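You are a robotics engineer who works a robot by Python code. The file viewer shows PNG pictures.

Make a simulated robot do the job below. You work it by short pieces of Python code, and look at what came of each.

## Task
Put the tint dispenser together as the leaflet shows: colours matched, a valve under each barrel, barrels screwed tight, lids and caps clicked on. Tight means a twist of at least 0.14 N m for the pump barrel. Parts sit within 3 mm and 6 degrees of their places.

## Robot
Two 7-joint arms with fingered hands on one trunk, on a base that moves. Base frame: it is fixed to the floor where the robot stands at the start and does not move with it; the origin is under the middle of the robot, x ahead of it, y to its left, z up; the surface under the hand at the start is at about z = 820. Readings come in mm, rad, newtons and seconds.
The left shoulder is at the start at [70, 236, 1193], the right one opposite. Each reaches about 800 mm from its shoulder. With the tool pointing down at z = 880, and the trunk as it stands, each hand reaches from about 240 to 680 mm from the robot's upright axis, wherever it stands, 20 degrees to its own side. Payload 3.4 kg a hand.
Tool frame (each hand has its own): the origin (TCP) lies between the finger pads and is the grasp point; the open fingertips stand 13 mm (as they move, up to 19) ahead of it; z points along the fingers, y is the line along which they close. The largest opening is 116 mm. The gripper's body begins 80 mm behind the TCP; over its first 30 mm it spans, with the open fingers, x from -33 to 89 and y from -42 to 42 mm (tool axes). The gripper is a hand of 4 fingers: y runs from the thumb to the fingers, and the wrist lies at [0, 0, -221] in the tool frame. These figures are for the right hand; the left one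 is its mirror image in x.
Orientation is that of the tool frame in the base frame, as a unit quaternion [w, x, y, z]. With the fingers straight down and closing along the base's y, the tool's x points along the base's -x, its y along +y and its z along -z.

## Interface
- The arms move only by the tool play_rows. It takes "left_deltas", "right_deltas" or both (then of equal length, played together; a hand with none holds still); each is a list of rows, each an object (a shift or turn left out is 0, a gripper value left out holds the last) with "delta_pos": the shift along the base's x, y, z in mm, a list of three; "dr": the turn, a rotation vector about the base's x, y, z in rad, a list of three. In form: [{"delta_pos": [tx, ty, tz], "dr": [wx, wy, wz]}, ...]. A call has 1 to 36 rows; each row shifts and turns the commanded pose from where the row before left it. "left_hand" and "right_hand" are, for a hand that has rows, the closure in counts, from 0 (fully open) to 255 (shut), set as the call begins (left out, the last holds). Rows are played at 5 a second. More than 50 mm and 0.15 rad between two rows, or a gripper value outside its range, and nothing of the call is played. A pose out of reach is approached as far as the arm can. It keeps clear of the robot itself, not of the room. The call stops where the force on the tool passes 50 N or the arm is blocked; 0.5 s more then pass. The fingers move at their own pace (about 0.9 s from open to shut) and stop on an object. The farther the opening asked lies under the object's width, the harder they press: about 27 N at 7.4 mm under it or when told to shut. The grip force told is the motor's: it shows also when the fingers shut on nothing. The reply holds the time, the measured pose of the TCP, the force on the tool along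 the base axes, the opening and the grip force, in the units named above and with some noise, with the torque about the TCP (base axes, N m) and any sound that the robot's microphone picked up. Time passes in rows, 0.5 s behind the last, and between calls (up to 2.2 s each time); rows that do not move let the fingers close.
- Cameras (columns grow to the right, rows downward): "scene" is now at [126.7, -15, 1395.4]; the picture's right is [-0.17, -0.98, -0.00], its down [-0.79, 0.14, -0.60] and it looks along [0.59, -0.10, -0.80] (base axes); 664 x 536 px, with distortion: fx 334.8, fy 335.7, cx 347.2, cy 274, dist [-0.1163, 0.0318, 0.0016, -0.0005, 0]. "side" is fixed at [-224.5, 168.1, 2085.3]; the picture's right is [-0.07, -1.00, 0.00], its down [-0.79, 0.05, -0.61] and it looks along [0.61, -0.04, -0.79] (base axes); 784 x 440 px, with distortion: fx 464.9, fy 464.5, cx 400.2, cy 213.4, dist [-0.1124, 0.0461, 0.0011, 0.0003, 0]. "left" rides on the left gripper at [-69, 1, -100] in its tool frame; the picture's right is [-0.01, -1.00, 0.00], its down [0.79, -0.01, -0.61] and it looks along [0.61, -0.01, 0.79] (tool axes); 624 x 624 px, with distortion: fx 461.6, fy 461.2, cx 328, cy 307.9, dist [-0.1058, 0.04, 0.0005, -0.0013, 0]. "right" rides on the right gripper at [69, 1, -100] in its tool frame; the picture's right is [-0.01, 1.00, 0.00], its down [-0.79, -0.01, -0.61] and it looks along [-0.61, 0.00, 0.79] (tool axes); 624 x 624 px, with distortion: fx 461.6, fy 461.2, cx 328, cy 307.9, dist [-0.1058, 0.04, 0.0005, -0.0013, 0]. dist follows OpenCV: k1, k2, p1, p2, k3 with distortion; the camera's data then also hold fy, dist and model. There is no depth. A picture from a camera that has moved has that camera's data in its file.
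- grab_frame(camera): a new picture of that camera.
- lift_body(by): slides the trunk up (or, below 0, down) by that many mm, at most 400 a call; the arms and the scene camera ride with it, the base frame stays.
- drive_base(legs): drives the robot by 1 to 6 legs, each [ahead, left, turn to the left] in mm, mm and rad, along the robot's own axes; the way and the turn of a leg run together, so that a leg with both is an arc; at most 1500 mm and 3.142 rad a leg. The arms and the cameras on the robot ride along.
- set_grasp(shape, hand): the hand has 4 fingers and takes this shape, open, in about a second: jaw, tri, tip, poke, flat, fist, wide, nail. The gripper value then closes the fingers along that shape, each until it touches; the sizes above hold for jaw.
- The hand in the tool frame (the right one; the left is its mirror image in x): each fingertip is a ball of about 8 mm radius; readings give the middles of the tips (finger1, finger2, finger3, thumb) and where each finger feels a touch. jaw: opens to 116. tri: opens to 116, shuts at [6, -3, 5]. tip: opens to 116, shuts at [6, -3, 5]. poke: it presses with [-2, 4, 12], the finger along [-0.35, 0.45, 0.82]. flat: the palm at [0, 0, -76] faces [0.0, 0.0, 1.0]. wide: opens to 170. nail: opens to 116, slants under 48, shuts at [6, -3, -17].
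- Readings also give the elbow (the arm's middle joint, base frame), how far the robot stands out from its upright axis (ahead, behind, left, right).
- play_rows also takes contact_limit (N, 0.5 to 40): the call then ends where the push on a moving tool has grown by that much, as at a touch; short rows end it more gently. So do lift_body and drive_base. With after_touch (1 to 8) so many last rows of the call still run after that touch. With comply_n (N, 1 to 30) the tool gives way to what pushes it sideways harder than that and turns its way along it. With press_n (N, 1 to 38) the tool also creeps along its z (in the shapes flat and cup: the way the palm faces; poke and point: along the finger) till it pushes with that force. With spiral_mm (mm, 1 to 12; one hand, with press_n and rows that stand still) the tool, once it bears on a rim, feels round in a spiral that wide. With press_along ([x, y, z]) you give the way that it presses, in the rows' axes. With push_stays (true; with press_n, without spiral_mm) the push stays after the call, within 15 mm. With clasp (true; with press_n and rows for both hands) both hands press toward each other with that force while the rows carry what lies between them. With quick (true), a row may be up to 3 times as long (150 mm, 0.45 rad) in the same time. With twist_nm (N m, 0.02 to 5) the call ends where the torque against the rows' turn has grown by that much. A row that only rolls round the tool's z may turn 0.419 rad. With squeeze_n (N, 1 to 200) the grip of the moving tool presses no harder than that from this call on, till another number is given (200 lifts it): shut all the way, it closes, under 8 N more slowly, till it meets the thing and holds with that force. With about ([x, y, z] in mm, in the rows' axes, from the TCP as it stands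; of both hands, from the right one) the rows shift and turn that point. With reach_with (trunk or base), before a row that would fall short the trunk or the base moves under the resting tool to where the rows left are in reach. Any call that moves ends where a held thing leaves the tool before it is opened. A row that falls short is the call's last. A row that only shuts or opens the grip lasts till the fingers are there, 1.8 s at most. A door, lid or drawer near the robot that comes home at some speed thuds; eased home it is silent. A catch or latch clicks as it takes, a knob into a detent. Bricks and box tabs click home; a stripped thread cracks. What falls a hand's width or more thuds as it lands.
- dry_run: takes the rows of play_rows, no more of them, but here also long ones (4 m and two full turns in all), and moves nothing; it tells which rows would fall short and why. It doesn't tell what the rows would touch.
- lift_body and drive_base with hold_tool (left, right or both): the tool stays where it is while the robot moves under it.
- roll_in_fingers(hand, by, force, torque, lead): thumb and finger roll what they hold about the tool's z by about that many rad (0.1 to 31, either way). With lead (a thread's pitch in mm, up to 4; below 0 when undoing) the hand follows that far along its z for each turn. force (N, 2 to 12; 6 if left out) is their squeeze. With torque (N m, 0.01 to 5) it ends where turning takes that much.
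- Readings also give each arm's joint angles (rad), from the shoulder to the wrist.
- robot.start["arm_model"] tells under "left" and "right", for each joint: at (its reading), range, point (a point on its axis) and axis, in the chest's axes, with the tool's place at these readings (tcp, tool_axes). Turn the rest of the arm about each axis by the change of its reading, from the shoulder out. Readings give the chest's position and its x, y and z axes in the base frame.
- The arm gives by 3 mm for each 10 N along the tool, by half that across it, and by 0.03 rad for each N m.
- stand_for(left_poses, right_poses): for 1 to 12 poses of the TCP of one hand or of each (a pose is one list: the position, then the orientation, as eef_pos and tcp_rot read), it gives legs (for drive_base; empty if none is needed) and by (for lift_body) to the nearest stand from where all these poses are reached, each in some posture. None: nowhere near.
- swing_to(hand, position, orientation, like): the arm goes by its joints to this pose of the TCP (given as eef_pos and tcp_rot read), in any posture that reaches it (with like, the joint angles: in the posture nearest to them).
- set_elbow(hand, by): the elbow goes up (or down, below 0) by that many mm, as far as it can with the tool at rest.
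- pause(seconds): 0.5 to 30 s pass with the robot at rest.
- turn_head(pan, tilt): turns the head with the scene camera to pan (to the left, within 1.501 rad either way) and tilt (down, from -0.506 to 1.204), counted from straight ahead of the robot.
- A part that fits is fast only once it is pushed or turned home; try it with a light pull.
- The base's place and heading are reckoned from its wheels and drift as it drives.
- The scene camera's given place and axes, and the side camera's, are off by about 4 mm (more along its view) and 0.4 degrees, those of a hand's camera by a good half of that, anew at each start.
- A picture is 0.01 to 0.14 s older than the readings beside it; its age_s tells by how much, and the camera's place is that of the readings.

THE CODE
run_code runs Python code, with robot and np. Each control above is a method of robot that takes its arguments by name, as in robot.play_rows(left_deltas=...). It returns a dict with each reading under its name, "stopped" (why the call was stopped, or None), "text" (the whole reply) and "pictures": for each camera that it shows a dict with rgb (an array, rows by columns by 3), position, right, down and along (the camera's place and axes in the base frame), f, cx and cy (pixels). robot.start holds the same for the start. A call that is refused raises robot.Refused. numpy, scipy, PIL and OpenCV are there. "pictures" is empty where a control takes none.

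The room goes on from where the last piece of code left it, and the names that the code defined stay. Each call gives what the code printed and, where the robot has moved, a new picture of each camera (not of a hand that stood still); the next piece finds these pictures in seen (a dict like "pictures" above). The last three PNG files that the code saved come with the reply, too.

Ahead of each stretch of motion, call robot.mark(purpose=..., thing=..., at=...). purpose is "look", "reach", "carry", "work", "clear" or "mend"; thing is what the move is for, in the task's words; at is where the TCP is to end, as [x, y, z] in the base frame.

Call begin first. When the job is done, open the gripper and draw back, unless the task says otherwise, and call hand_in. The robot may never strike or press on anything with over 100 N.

Request:
begin()

```text
The code runs in /workdir/runs/start0.
t: 0.0
left_eef_pos: [477.0, -10.9, 1143.4]
left_tcp_rot: [-0.001, 0.001, 1.0, 0.002]
left_wrist_force: [0.5, -0.1, -1.0]
left_wrist_torque: [0.01, -0.04, -0.02]
left_opening: 116.1
left_finger_force: 0.1
left_shape: jaw
left_fingertips: [[-19.1, 65.8, 5.0], [19.2, 66.0, 3.8], [19.0, -65.9, 5.1], [-18.7, -66.3, 4.6]]
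left_joint angles: [1.815, 0.127, -1.344, 1.241, -1.415, 1.887, -0.405]
left_elbow: [332.6, 242.2, 1265.8]
right_eef_pos: [311.2, -389.2, 1203.5]
right_tcp_rot: [-0.001, 0.0, 1.0, -0.001]
right_wrist_force: [0.2, -0.2, -0.2]
right_wrist_torque: [0.0, 0.01, 0.02]
right_opening: 115.6
right_finger_force: 0.1
right_shape: jaw
right_fingertips: [[19.0, 66.2, 4.8], [-19.6, 66.2, 4.7], [-18.6, -65.5, 5.2], [18.9, -66.5, 4.8]]
right_joint angles: [0.436, 1.908, 0.171, 1.979, -0.998, 1.979, 2.054]
right_elbow: [55.6, -493.3, 1291.8]
trunk travel left (down, up): [-700.0, 240.0]
robot x, y, heading: [1.7, -1.4, 0.002]
stands out: [572.0, 263.0, 311.0, 567.0]
chest position: [2.6, -2.1, 1193.4]
chest axes: [[1.0, 0.0, -0.0022], [0.0, 1.0, 0.0015], [0.0022, -0.0015, 1.0]]
head pan, tilt: [-0.175, 0.929]
at 0 s; pictures: scene, right, left, side
```

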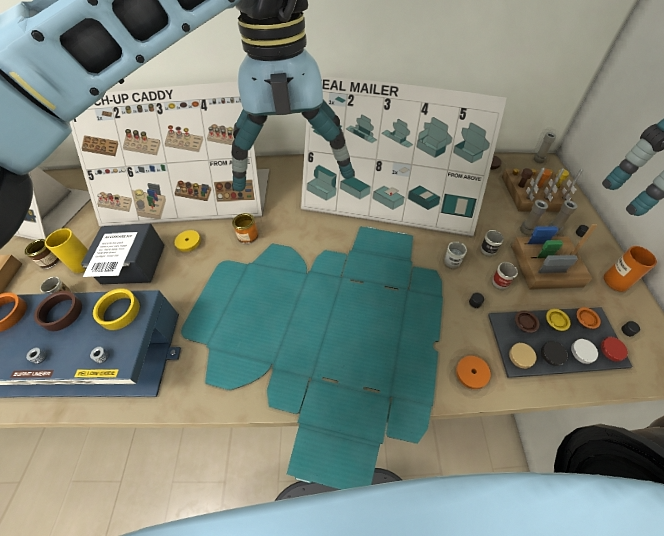

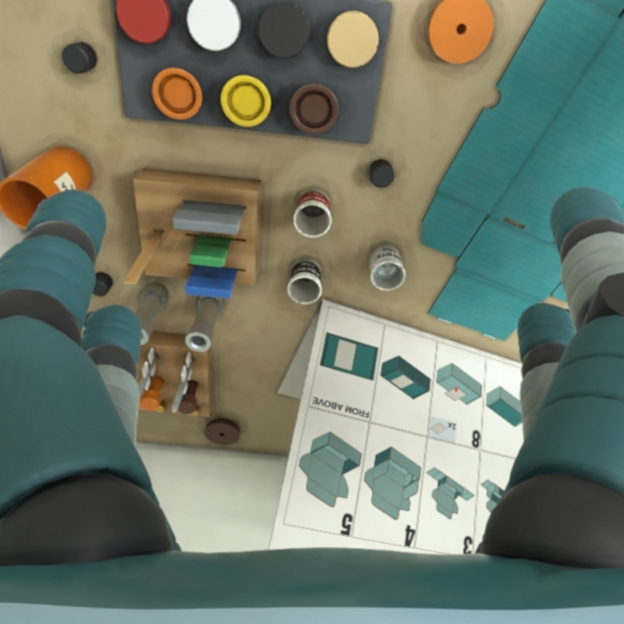

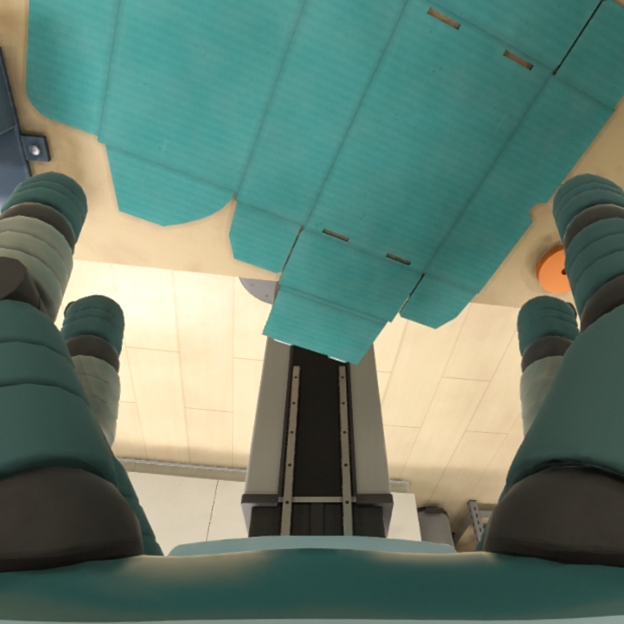

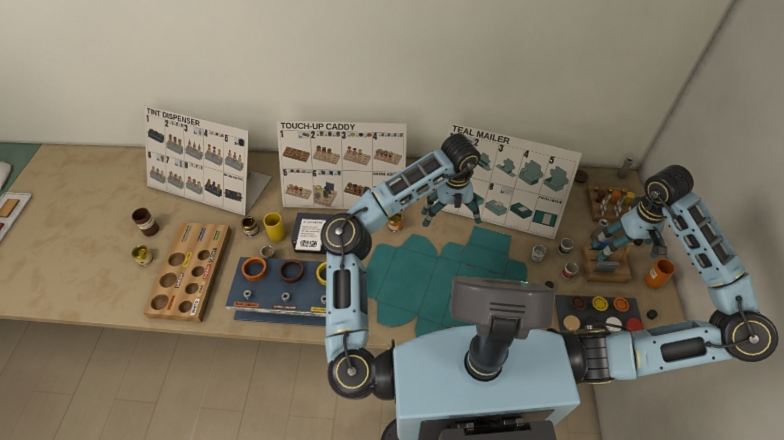

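```python
import numpy as np, cv2, os
from PIL import Image
print(os.getcwd())
S=robot.start
print(S.keys())
for k,v in S['pictures'].items():
    print(k,{a:(b if a!='rgb' else b.shape) for a,b in v.items()})
print(S['arm_model'])
def crop(pic,box,scale,name):
    im=Image.fromarray(pic['rgb'] if isinstance(pic,dict) else pic).crop(box)
    im=im.resize((int(im.width*scale),int(im.height*scale)),Image.LANCZOS)
    im.save(name)
P=S['pictures']
crop(P['side'],(120,90,300,230),6,'a.png')
crop(P['side'],(110,190,400,340),4,'b.png')
crop(P['scene'],(420,110,664,410),4,'c.png')
```

```text
/workdir/runs/start0
dict_keys(['stopped', 'text', 't', 'left_eef_pos', 'left_tcp_rot', 'left_wrist_force', 'left_wrist_torque', 'left_opening', 'left_finger_force', 'left_shape', 'left_fingertips', 'left_joint angles', 'left_elbow', 'right_eef_pos', 'right_tcp_rot', 'right_wrist_force', 'right_wrist_torque', 'right_opening', 'right_finger_force', 'right_shape', 'right_fingertips', 'right_joint angles', 'right_elbow', 'trunk travel left (down, up)', 'robot x, y, heading', 'stands out', 'chest position', 'chest axes', 'head pan, tilt', 'pictures', 'arm_model'])
scene {'position': array([ 126.7,  -15. , 1395.4]), 'right': array([-0.1735, -0.9848, -0.0011]), 'down': array([-0.7898,  0.1398, -0.5972]), 'along': array([ 0.5883, -0.1027, -0.8021]), 'f': 334.8, 'cx': 347.2, 'cy': 274.0, 'fy': 335.7, 'dist': array([-0.1163,  0.0318,  0.0016, -0.0005,  0.    ]), 'model': 'radial', 'age_s': 0.039, 'rgb': (536, 664, 3)}
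right {'position': array([ 241.1, -390.3, 1302.7]), 'right': array([0.0086, 1.    , 0.001 ]), 'down': array([ 0.7955, -0.0075,  0.6061]), 'along': array([ 0.606 , -0.0044, -0.7955]), 'f': 461.6, 'cx': 328.0, 'cy': 307.9, 'fy': 461.2, 'dist': array([-0.1058,  0.04  ,  0.0005, -0.0013,  0.    ]), 'model': 'radial', 'age_s': 0.04, 'rgb': (624, 624, 3)}
left {'position': array([ 545.6,  -10.3, 1241.5]), 'right': array([ 7.9e-03, -1.0e+00, -2.0e-04]), 'down': array([-0.7946, -0.0064,  0.6072]), 'along': array([-0.6071, -0.0046, -0.7946]), 'f': 461.6, 'cx': 328.0, 'cy': 307.9, 'fy': 461.2, 'dist': array([-0.1058,  0.04  ,  0.0005, -0.0013,  0.    ]), 'model': 'radial', 'age_s': 0.021, 'rgb': (624, 624, 3)}
side {'position': array([-224.5,  168.1, 2085.3]), 'right': array([-0.0672, -0.9977,  0.    ]), 'down': array([-0.7926,  0.0534, -0.6074]), 'along': array([ 0.606 , -0.0408, -0.7944]), 'f': 464.9, 'cx': 400.2, 'cy': 213.4, 'fy': 464.5, 'dist': array([-0.1124,  0.0461,  0.0011,  0.0003,  0.    ]), 'model': 'radial', 'age_s': 0.037, 'rgb': (440, 784, 3)}
{'left': {'at': [1.81584, 0.12793, -1.3446, 1.24128, -1.41616, 1.88722, -0.40492], 'range': [[-1.15192, 2.96706], [-0.40143, 2.56563], [-2.56563, 2.56563], [0.03491, 2.51327], [-2.86234, 2.86234], [-2.00713, 2.00713], [-3.00197, 3.00197]], 'point': [[67.3, 171.0, 0.0], [67.3, 237.9, -0.1], [146.2, 248.4, 19.8], [332.2, 245.2, 73.4], [394.0, 172.9, 108.2], [471.0, -7.3, 173.1], [471.2, -7.4, 118.1]], 'axis': [[0.0, -1.0, 0.0015], [-0.2448, 0.0015, 0.9696], [-0.9616, -0.128, -0.2426], [0.2663, -0.2238, -0.9375], [-0.3733, 0.8728, -0.3144], [0.9191, 0.3941, 0.0027], [-0.0038, 0.002, 1.0]], 'slides': [False, False, False, False, False, False, False], 'tcp': [471.8, -7.7, -48.3], 'tool_axes': [[-1.0, -0.0001, -0.0038], [-0.0001, 1.0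, -0.002], [0.0038, -0.002, -1.0]]}, 'right': {'at': [0.43686, 1.90712, 0.17174, 1.97903, -0.99833, 1.97955, 2.05373], 'range': [[-1.15192, 2.96706], [-0.40143, 2.56563], [-2.56563, 2.56563], [0.03491, 2.51327], [-2.86234, 2.86234], [-2.00713, 2.00713], [-3.00197, 3.00197]], 'point': [[67.3, -167.4, 0.5], [67.3, -234.3, 0.6], [55.8, -311.7, 25.2], [52.6, -490.7, 98.9], [137.0, -473.4, 152.0], [304.4, -385.2, 234.4], [304.6, -385.4, 179.4]], 'axis': [[0.0, -1.0, 0.0015], [-0.9051, -0.0006, -0.4251], [-0.1403, -0.9435, 0.3002], [-0.5501, 0.3264, 0.7687], [0.8113, 0.4271, 0.3993], [-0.4645, 0.8856, -0.0036], [0.0035, -0.0023, -1.0]], 'slides': [False, False, False, False, False, False, False], 'tcp': [305.2, -385.7, 13.0], 'tool_axes': [[-1.0, -0.0002, -0.0035], [-0.0002, 1.0, -0.0023], [0.0035, -0.0023, -1.0]]}}
at 0 s; pictures: a.png, b.png, c.png
```

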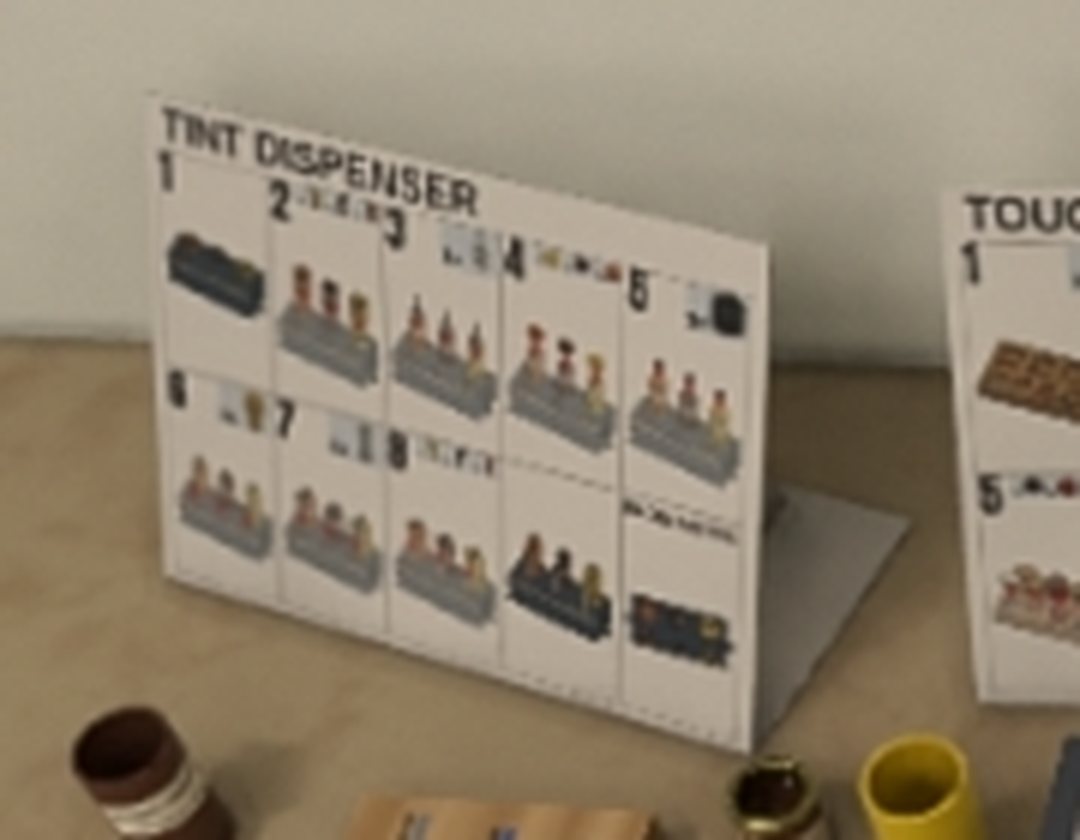

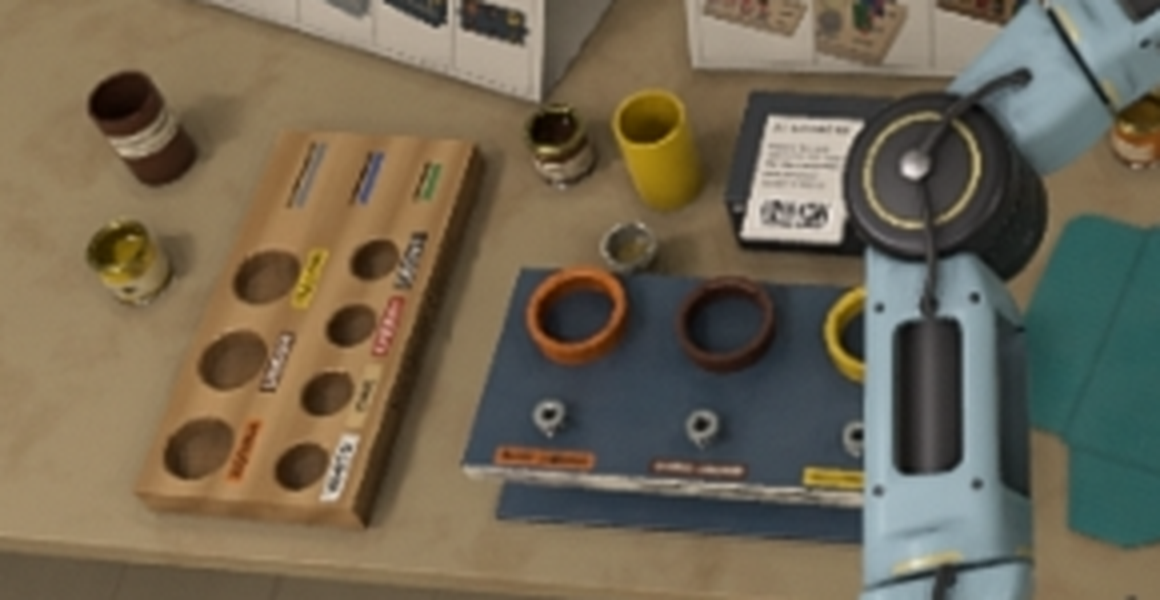

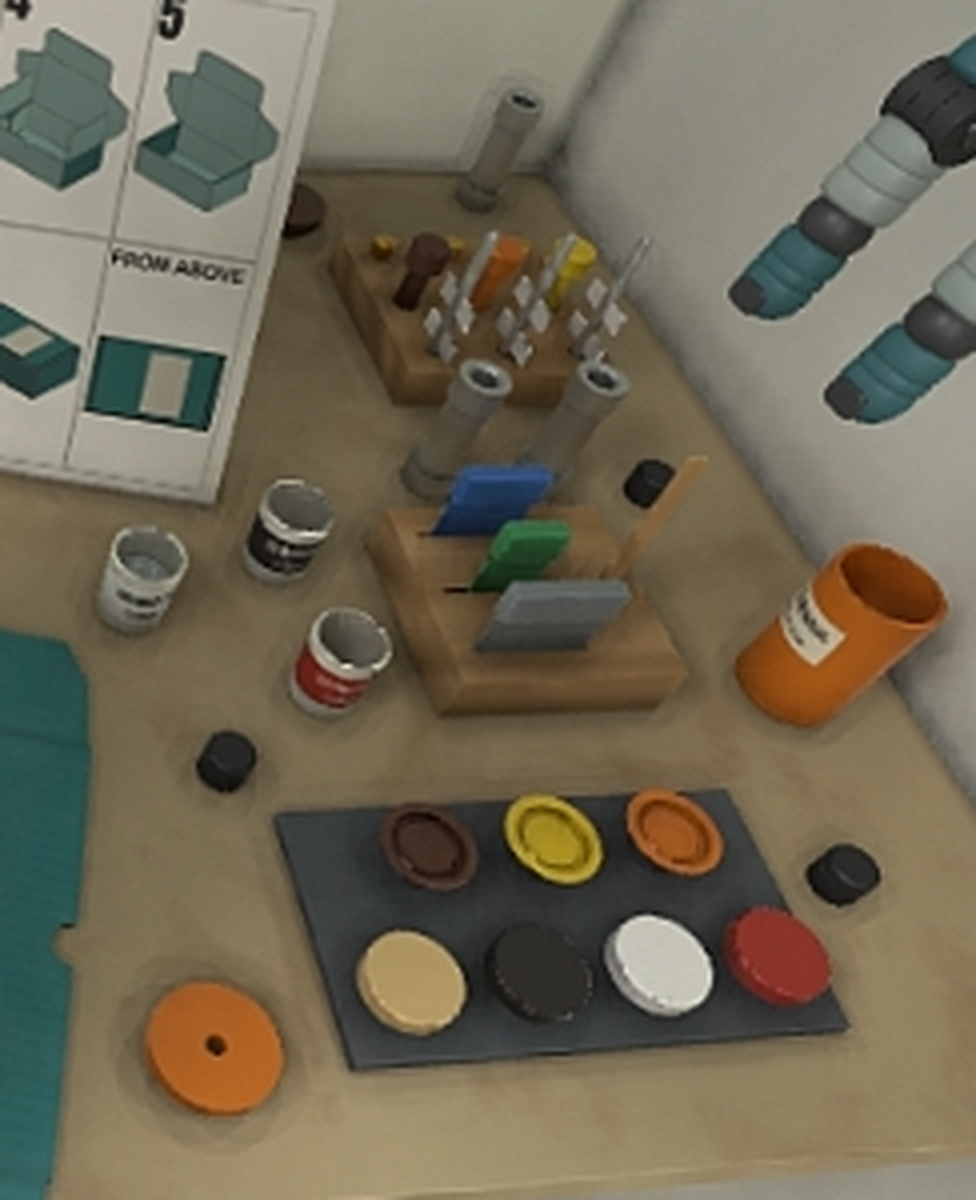

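```python
from scipy.spatial.transform import Rotation as Rot
np.set_printoptions(precision=1,suppress=True,linewidth=160)
def Kd(p):
    return np.array([[p['f'],0,p['cx']],[0,p.get('fy',p['f']),p['cy']],[0,0,1.]]),np.array(p['dist'],float)
def Rc(p):
    R=np.array([p['right'],p['down'],p['along']],float)
    u,s,vt=np.linalg.svd(R); return u@vt
def ray(p,uv):
    K,d=Kd(p)
    uv=np.array(uv,float).reshape(-1,1,2)
    n=cv2.undistortPointsIter(uv,K,d,None,None,(3,50,1e-9)).reshape(-1,2)
    r=np.c_[n,np.ones(len(n))]@Rc(p)
    r/=np.linalg.norm(r,axis=1)[:,None]
    return r if len(r)>1 else r[0]
def onz(p,uv,z):
    r=np.atleast_2d(ray(p,uv)); o=np.array(p['position'],float)
    X=o+r*((z-o[2])/r[:,2])[:,None]
    return X if len(X)>1 else X[0]
def proj(p,X):
    K,d=Kd(p); X=np.atleast_2d(np.array(X,float))
    c=(X-np.array(p['position']))@Rc(p).T
    uv,_=cv2.projectPoints(c.reshape(-1,1,3),np.zeros(3),np.zeros(3),K,d)
    uv=uv.reshape(-1,2)
    return uv if len(uv)>1 else uv[0]
def tri(*obs):
    A=np.zeros((3,3));b=np.zeros(3)
    for p,uv in obs:
        r=ray(p,uv);M=np.eye(3)-np.outer(r,r);A+=M;b+=M@np.array(p['position'])
    X=np.linalg.solve(A,b)
    res=[np.linalg.norm(np.cross(X-np.array(p['position']),ray(p,uv))) for p,uv in obs]
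    return X,np.array(res)
def grab(cam,n=6):
    acc=None;ps=[]
    for i in range(n):
        r=robot.grab_frame(camera=cam)
        p=r['pictures'][cam]; ps.append(p)
    q=dict(ps[-1]); q['rgb']=np.mean([p['rgb'].astype(float) for p in ps],0).round().astype(np.uint8)
    for k in ['position','right','down','along']:
        q[k]=np.mean([np.array(p[k],float) for p in ps],0)
    return q
from PIL import ImageDraw
def show(pic,box=None,scale=2,name='a.png',grid=20,pts=None,gain=1.0,polys=None):
    a=pic['rgb'] if isinstance(pic,dict) else pic
    if box is None: box=(0,0,a.shape[1],a.shape[0])
    box=[int(round(b)) for b in box]
    if gain!=1.0: a=(255*np.clip(a/255.,0,1)**(1/gain)).astype(np.uint8)
    im=Image.fromarray(a).crop(box)
    im=im.resize((int(im.width*scale),int(im.height*scale)),Image.BICUBIC)
    d=ImageDraw.Draw(im)
    T=lambda u,v:((u+.5-box[0])*scale,(v+.5-box[1])*scale)
    if grid:
        for u in range((box[0]//grid+1)*grid,box[2],grid):
            x,_=T(u,0); d.line([(x,0),(x,8)],fill=(255,0,255)); d.text((x+2,8),str(u),fill=(255,0,255))
        for v in range((box[1]//grid+1)*grid,box[3],grid):
            _,y=T(0,v); d.line([(0,y),(8,y)],fill=(255,0,255)); d.text((10,y-5),str(v),fill=(255,0,255))
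        for u in range((box[0]//grid+1)*grid,box[2],grid):
            for v in range((box[1]//grid+1)*grid,box[3],grid):
                x,y=T(u,v); d.ellipse([x-1,y-1,x+1,y+1],fill=(255,0,255))
    if pts is not None:
        for u,v in np.atleast_2d(pts):
            x,y=T(u,v); d.line([(x-6,y),(x+6,y)],fill=(0,255,0)); d.line([(x,y-6),(x,y+6)],fill=(0,255,0))
    if polys is not None:
        for pl in polys:
            d.line([T(u,v) for u,v in pl],fill=(0,255,0))
    im.save(name)
import time
t0=time.time()
sc0=grab('scene'); sd0=grab('side',10); r0=grab('right'); l0=grab('left')
print(time.time()-t0)
def ortho(p,z,xr,yr,res=1.0):
    xs=np.arange(xr[1],xr[0],-res); ys=np.arange(yr[1],yr[0],-res)
    Y,X=np.meshgrid(ys,xs)
    W=np.stack([X,Y,np.full_like(X,z)],-1).reshape(-1,3)
    uv=proj(p,W).astype(np.float32).reshape(len(xs),len(ys),2)
    return cv2.remap(p['rgb'],uv[...,0],uv[...,1],cv2.INTER_CUBIC)
def orthoshow(p,z,xr,yr,res,name,step=100):
    o=ortho(p,z,xr,yr,res); im=Image.fromarray(o); d=ImageDraw.Draw(im)
    for x in range(int(np.ceil(xr[0]/step))*step,int(xr[1]),step):
        for y in range(int(np.ceil(yr[0]/step))*step,int(yr[1]),step):
            u=(yr[1]-y)/res;v=(xr[1]-x)/res
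            d.ellipse([u-1.5,v-1.5,u+1.5,v+1.5],fill=(255,0,255)); d.text((u+3,v),f'{x},{y}',fill=(255,0,255))
    im.save(name)
orthoshow(sd0,820,(150,950),(-800,1300),1.2,'a.png')
orthoshow(sc0,820,(150,950),(-800,600),1.0,'b.png')
show(r0,(0,0,420,460),3,'c.png')
```

```text
20.555468559265137
at 0 s; pictures: a.png, b.png, c.png
```

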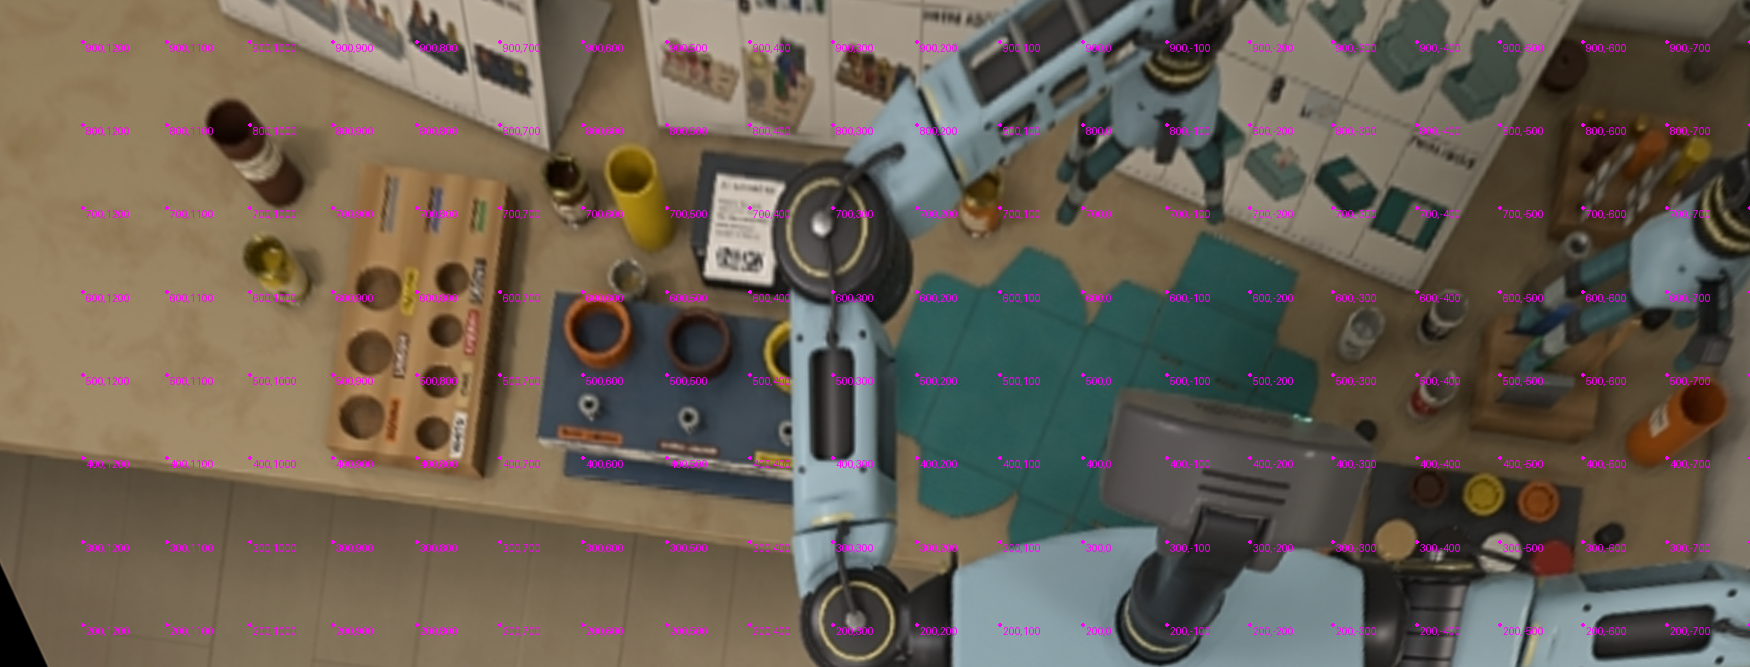

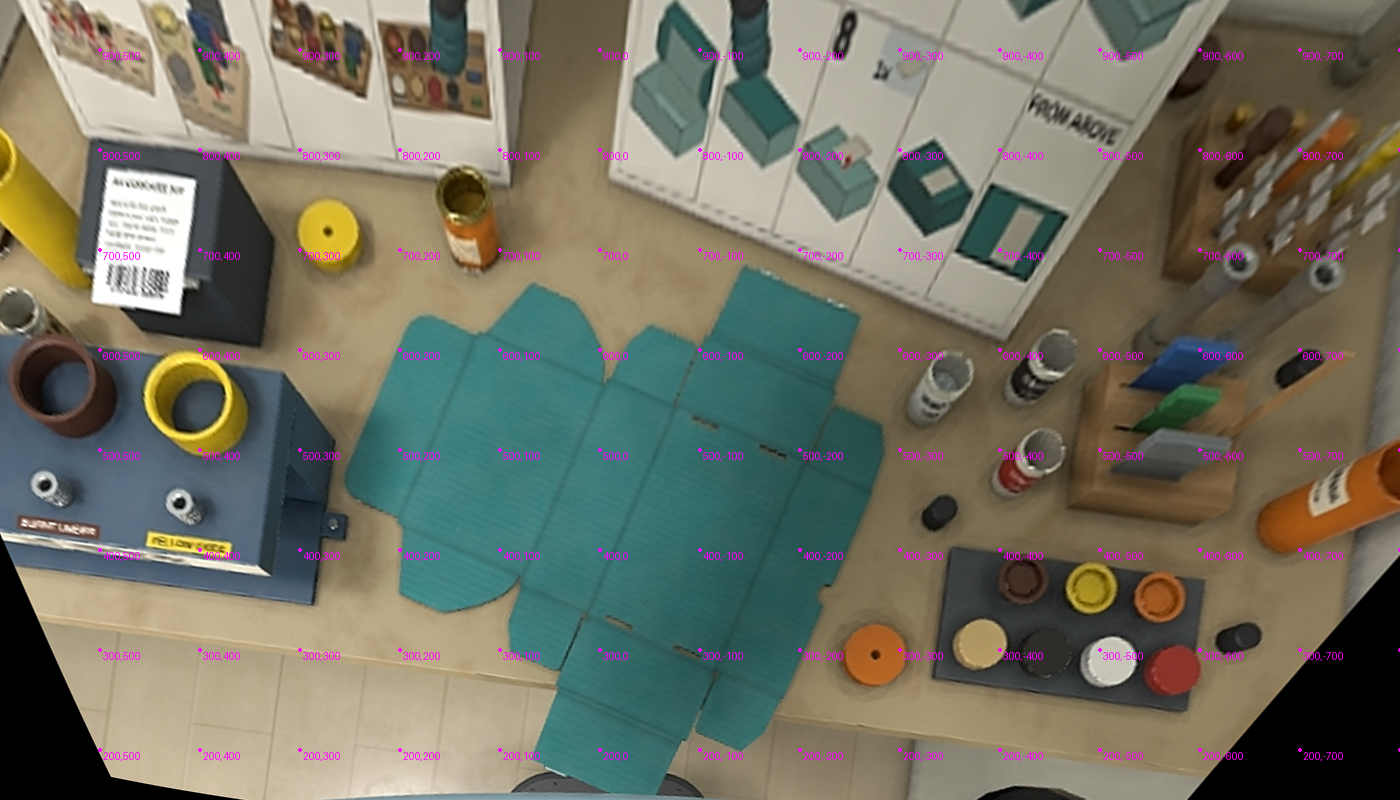

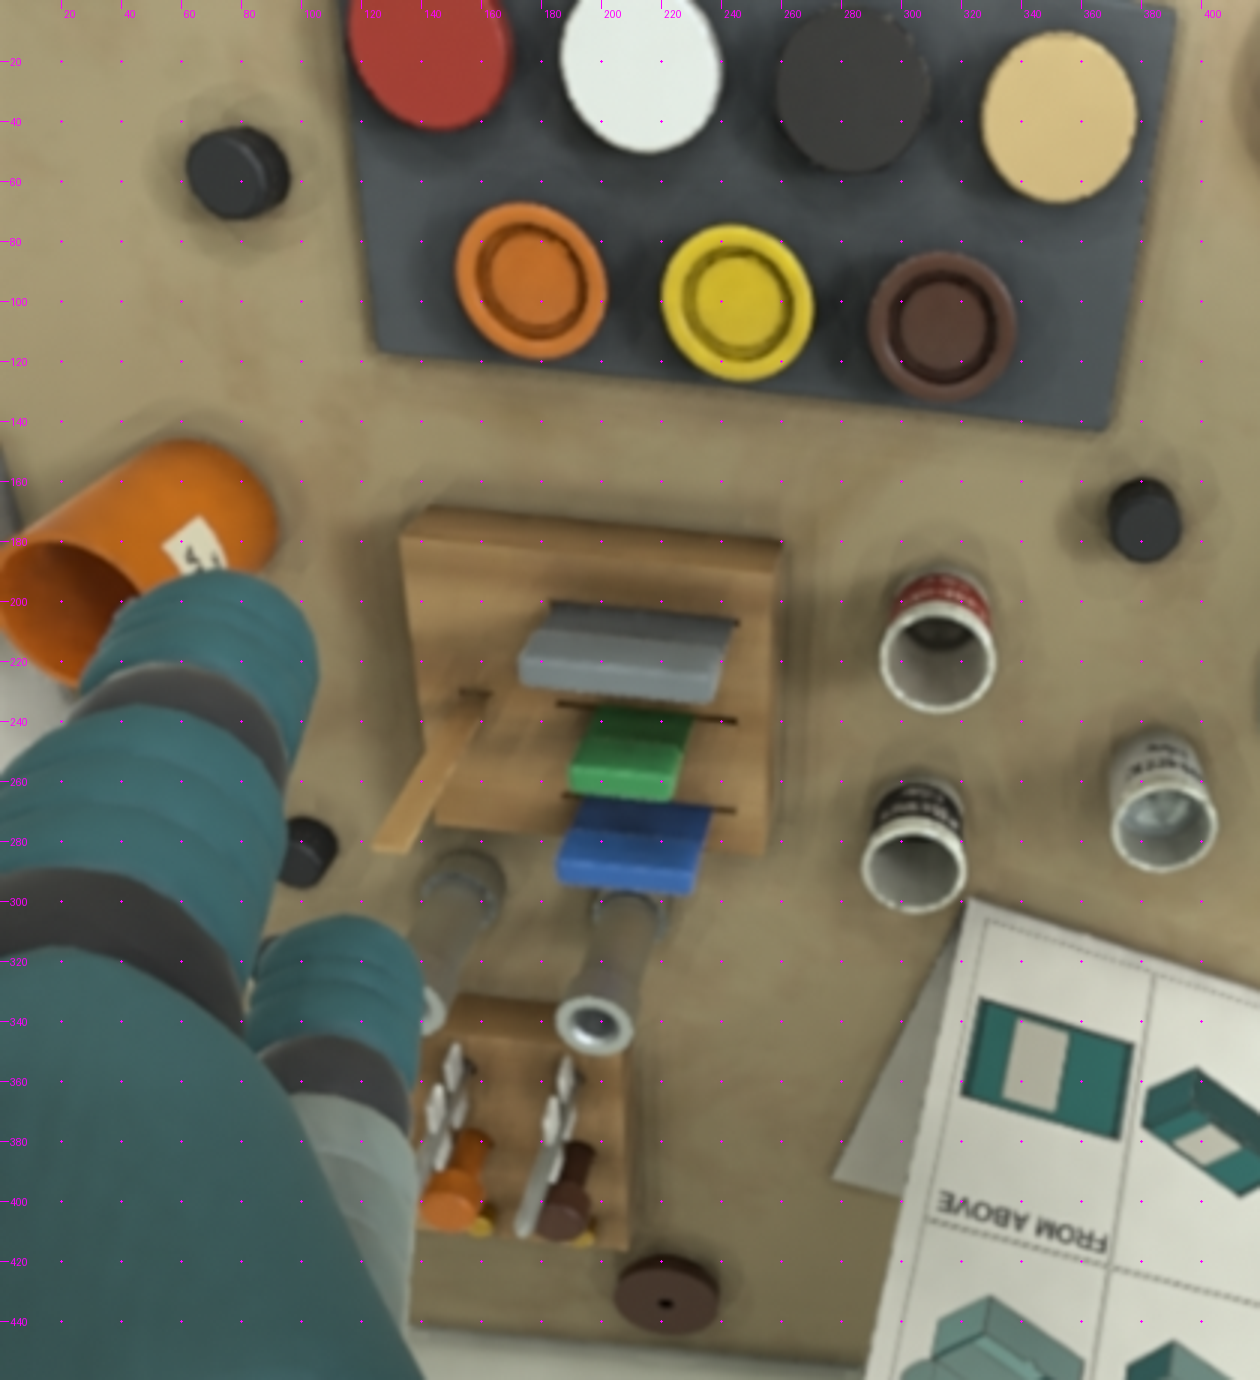

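```python
show(sc0,(0,205,210,410),6,'a.png')
show(sc0,(490,120,610,240),10,'b.png')
show(sd0,(560,140,700,340),6,'c.png')
```

```text
at 0 s; pictures: a.png, b.png, c.png
```

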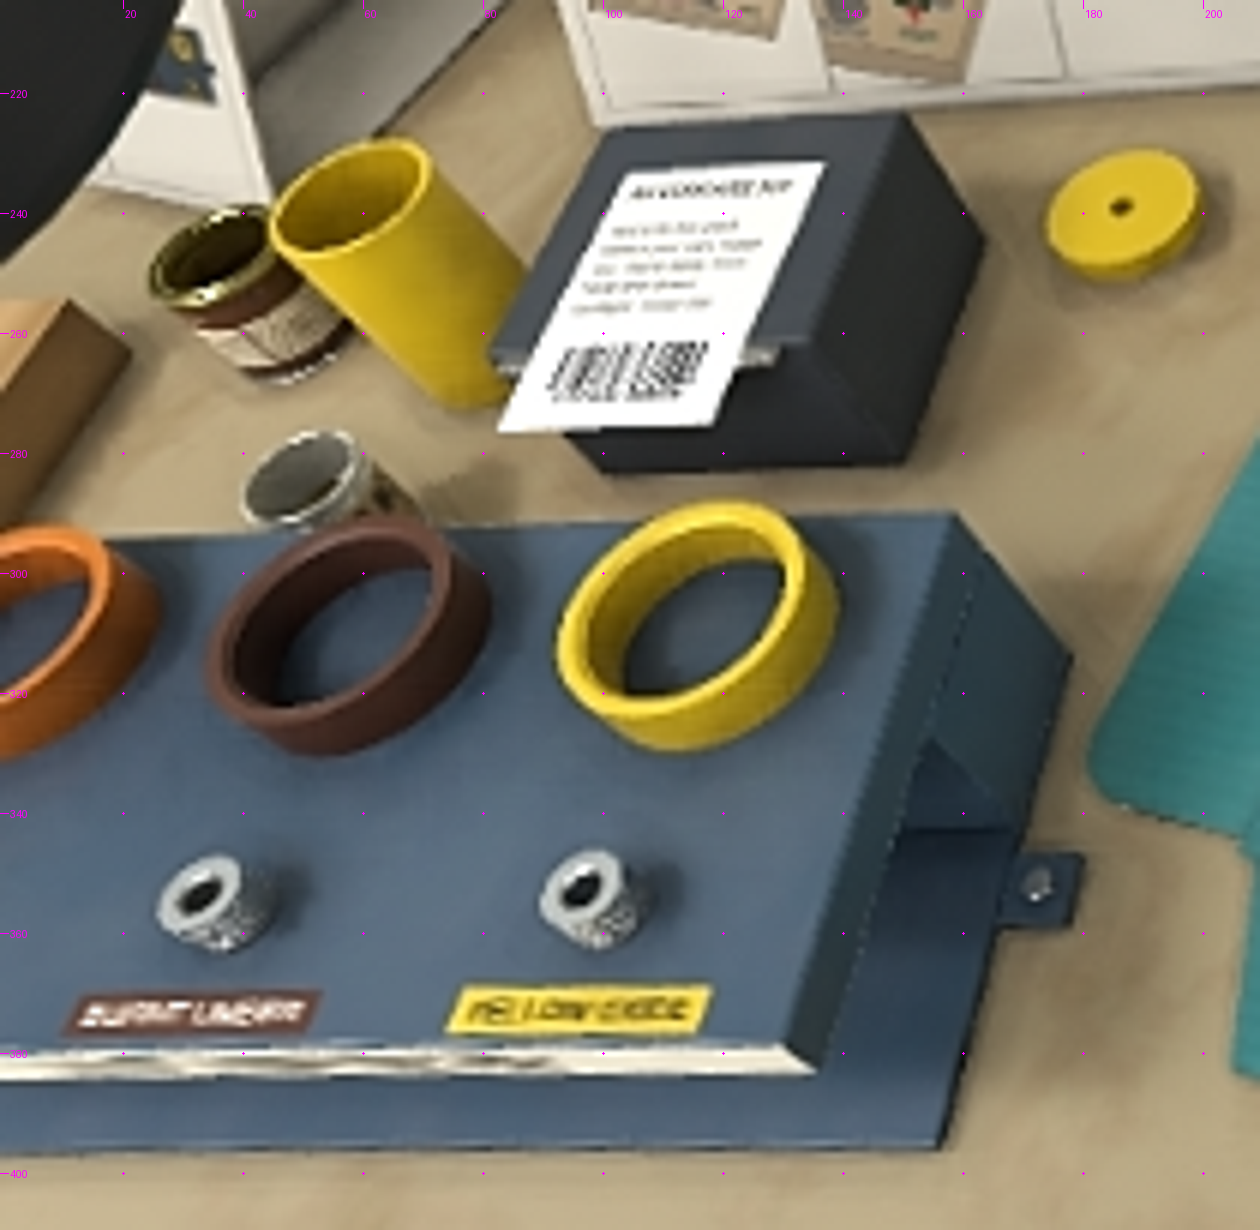

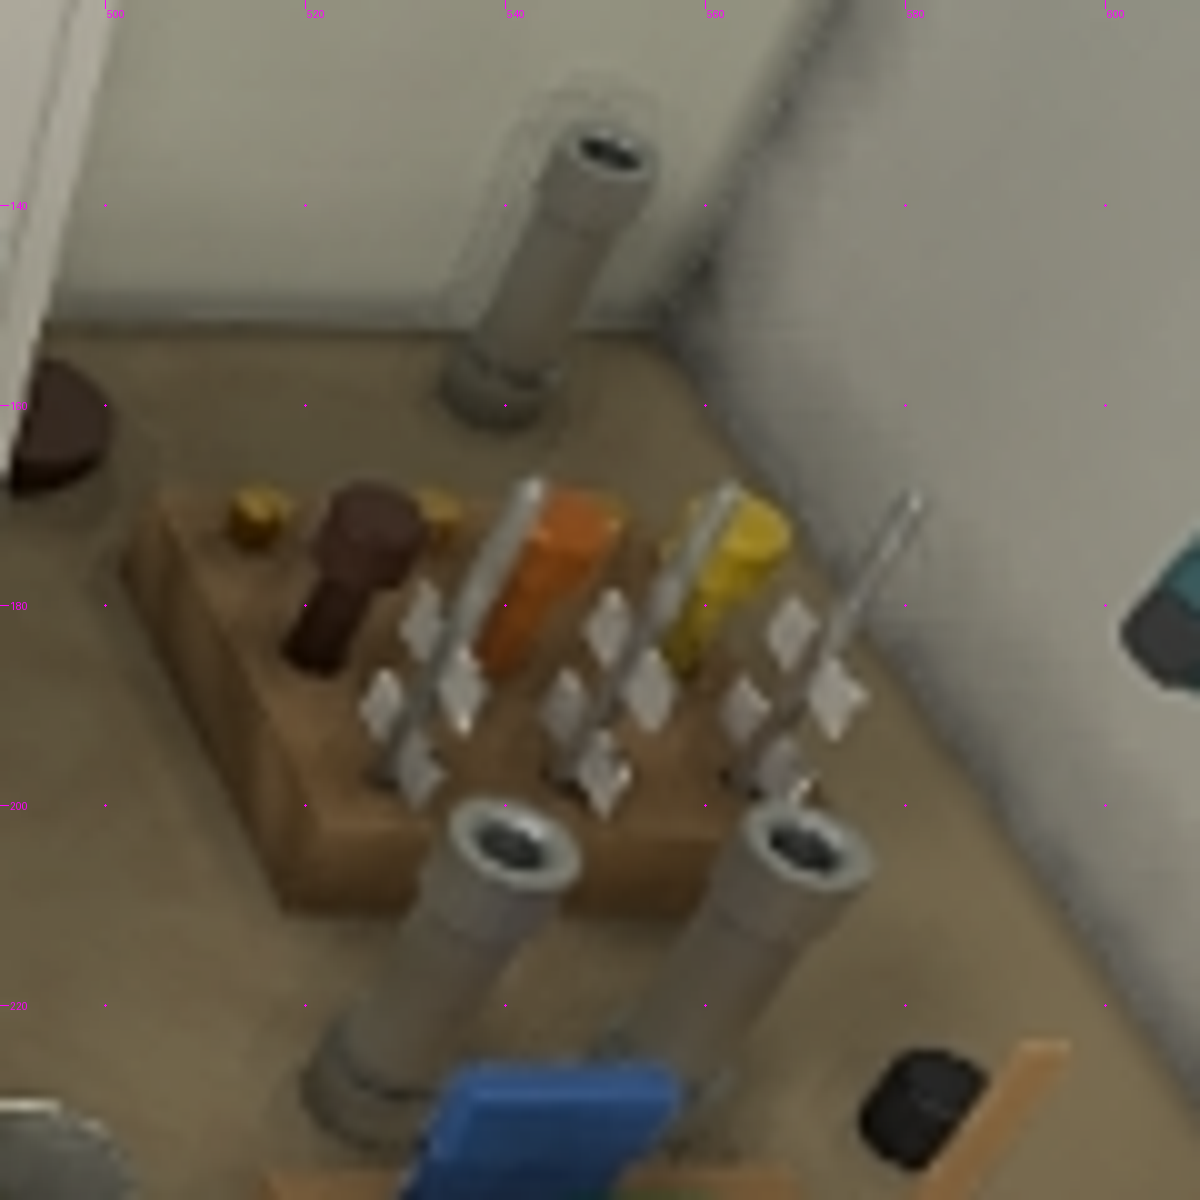

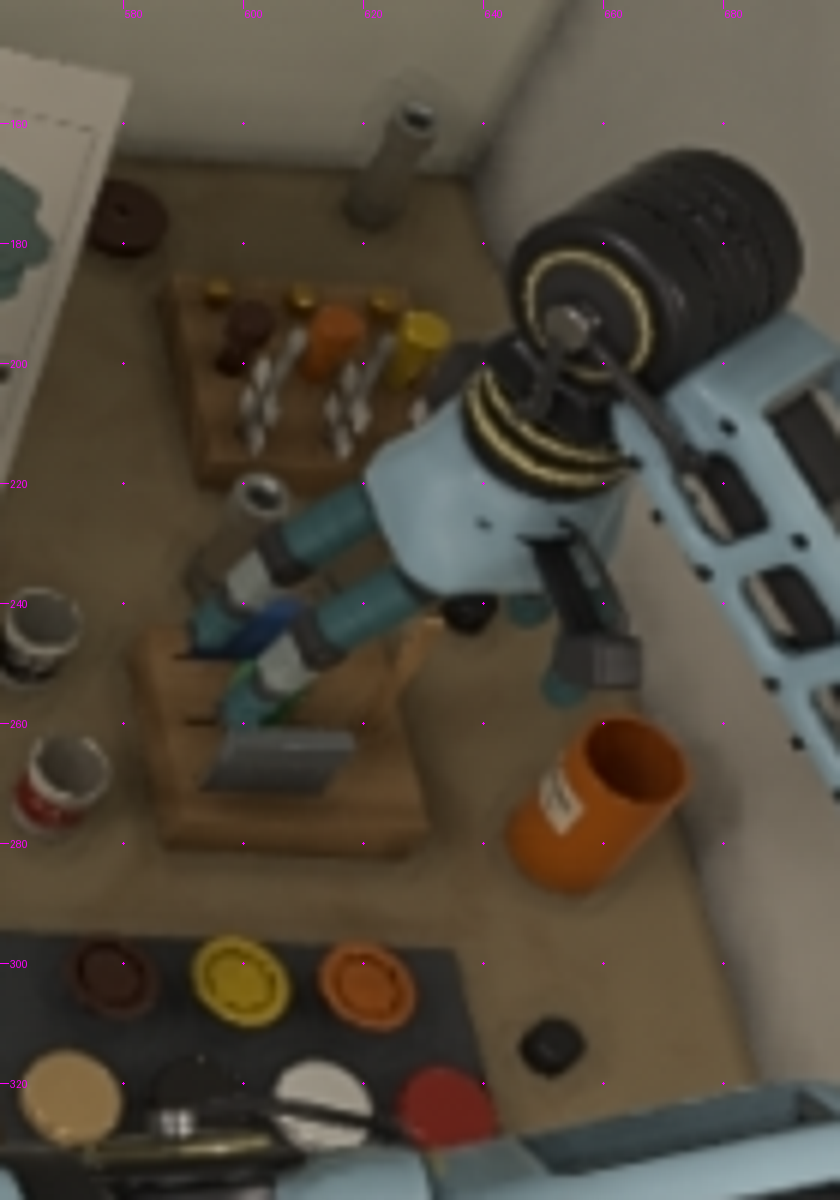

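```python
def T_(name,*obs):
    X,res=tri(*obs); print(name,X,res); return X
T_('corner',(sc0,(555.5,153)),(sd0,(657,168.5)))
T_('orange can top',(sc0,(642.8,257)),(sd0,(665.5,266.2)))
T_('barrel1 top',(sc0,(540.8,204)),(sd0,(623.3,221.7)),(r0,(197.5,341.3)))
T_('barrel3 top',(sc0,(550.3,134.7)),(sd0,(648.8,159.3)))
T_('valve1 top',(sc0,(515.5,170.3)),(sd0,(615.8,187.5)))
T_('valve2 top',(sc0,(533.3,170.3)),(sd0,(629.7,189)))
T_('plunger brown top',(sc0,(527,171)),(sd0,(621.5,193)),(r0,(187.5,405)))
T_('plunger orange top',(sc0,(546.8,171.5)),(sd0,(635.7,194)),(r0,(149.5,402)))
T_('plunger yellow top',(sc0,(563.8,172.3)),(sd0,(650,195.3)))
T_('agit1 top',(sc0,(543,168)),(sd0,(629.5,194.5)),(r0,(174,410)))
T_('brown lid',(sd0,(600,174.5)),(r0,(221.3,434)))
T_('orange lid',(sc0,(473.5,371)),(r0,(461.3,29)))
T_('cap2 top',(sc0,(631.5,326.8)),(sd0,(672,313)),(r0,(75.5,58)))
T_('cap1 top',(sc0,(477,298)),(r0,(381,175)))
T_('ring brown top',(sc0,(56,308)),(sd0,(292,270)))
T_('port brown top',(sc0,(32.7,354)),(sd0,(285.3,295.7)))
T_('yellow can top',(sc0,(58,238)),(sd0,(272.5,220)))
for nm,uv in [('wall a',(657,168.5)),('wall b',(693,270)),('wall c',(706,320))]: print(nm,onz(sd0,uv,820))
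for nm,uv in [('wall a',(555.5,153)),('wall b',(610,228)),('wall c',(660,304)),('back',(496,152)),('edge',(0,427)),('edge',(290,421)),('edge',(400,417)),('edge',(660,400))]: print(nm,onz(sc0,uv,820))
show(l0,(200,240,520,560),4,'a.png')
show(sd0,None,2,'b.png',grid=40)
```

```text
corner [ 982. -943.  745.] [27. 27.]
orange can top [ 417.  -676.1  914.4] [1.1 1.1]
barrel1 top [ 585.2 -556.3  920.2] [22.9 38.2 17.3]
barrel3 top [ 933.8 -836.7  853.4] [27.9 27.9]
valve1 top [ 860.4 -701.   782. ] [28.6 28.6]
valve2 top [ 849.2 -754.9  784.2] [27.2 27.2]
plunger brown top [ 707.5 -595.5  912.5] [25.  41.2 19.5]
plunger orange top [ 708.1 -652.   905.1] [20.7 39.1 21.1]
plunger yellow top [ 787.2 -802.4  818.1] [23.7 23.7]
agit1 top [ 671.1 -597.4  949.2] [21.4 39.1 19.8]
brown lid [ 741.9 -548.3  944.9] [24.1 24.1]
orange lid [ 286.9 -268.9  835.5] [4.1 4.1]
cap2 top [ 307.  -659.8  817.5] [14.  32.9 22.3]
cap1 top [ 427.3 -334.1  834.8] [5.3 5.3]
ring brown top [476.5 432.5 933.2] [4.9 4.9]
port brown top [397.  447.6 927.5] [4.2 4.2]
yellow can top [674.2 511.2 915.8] [4.7 4.7]
wall a [ 891.8 -893.9  820. ]
wall b [ 446.  -832.1  820. ]
wall c [ 272.9 -795.1  820. ]
wall a [ 906.2 -825.6  820. ]
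wall b [ 577.1 -784.1  820. ]
wall c [ 350.3 -749.8  820. ]
back [ 932.6 -625.4  820. ]
edge [330.3 561.3 820. ]
edge [269.1  56.1 820. ]
edge [ 243.9 -123.8  820. ]
edge [ 172.4 -597.4  820. ]
at 0 s; pictures: a.png, b.png
```

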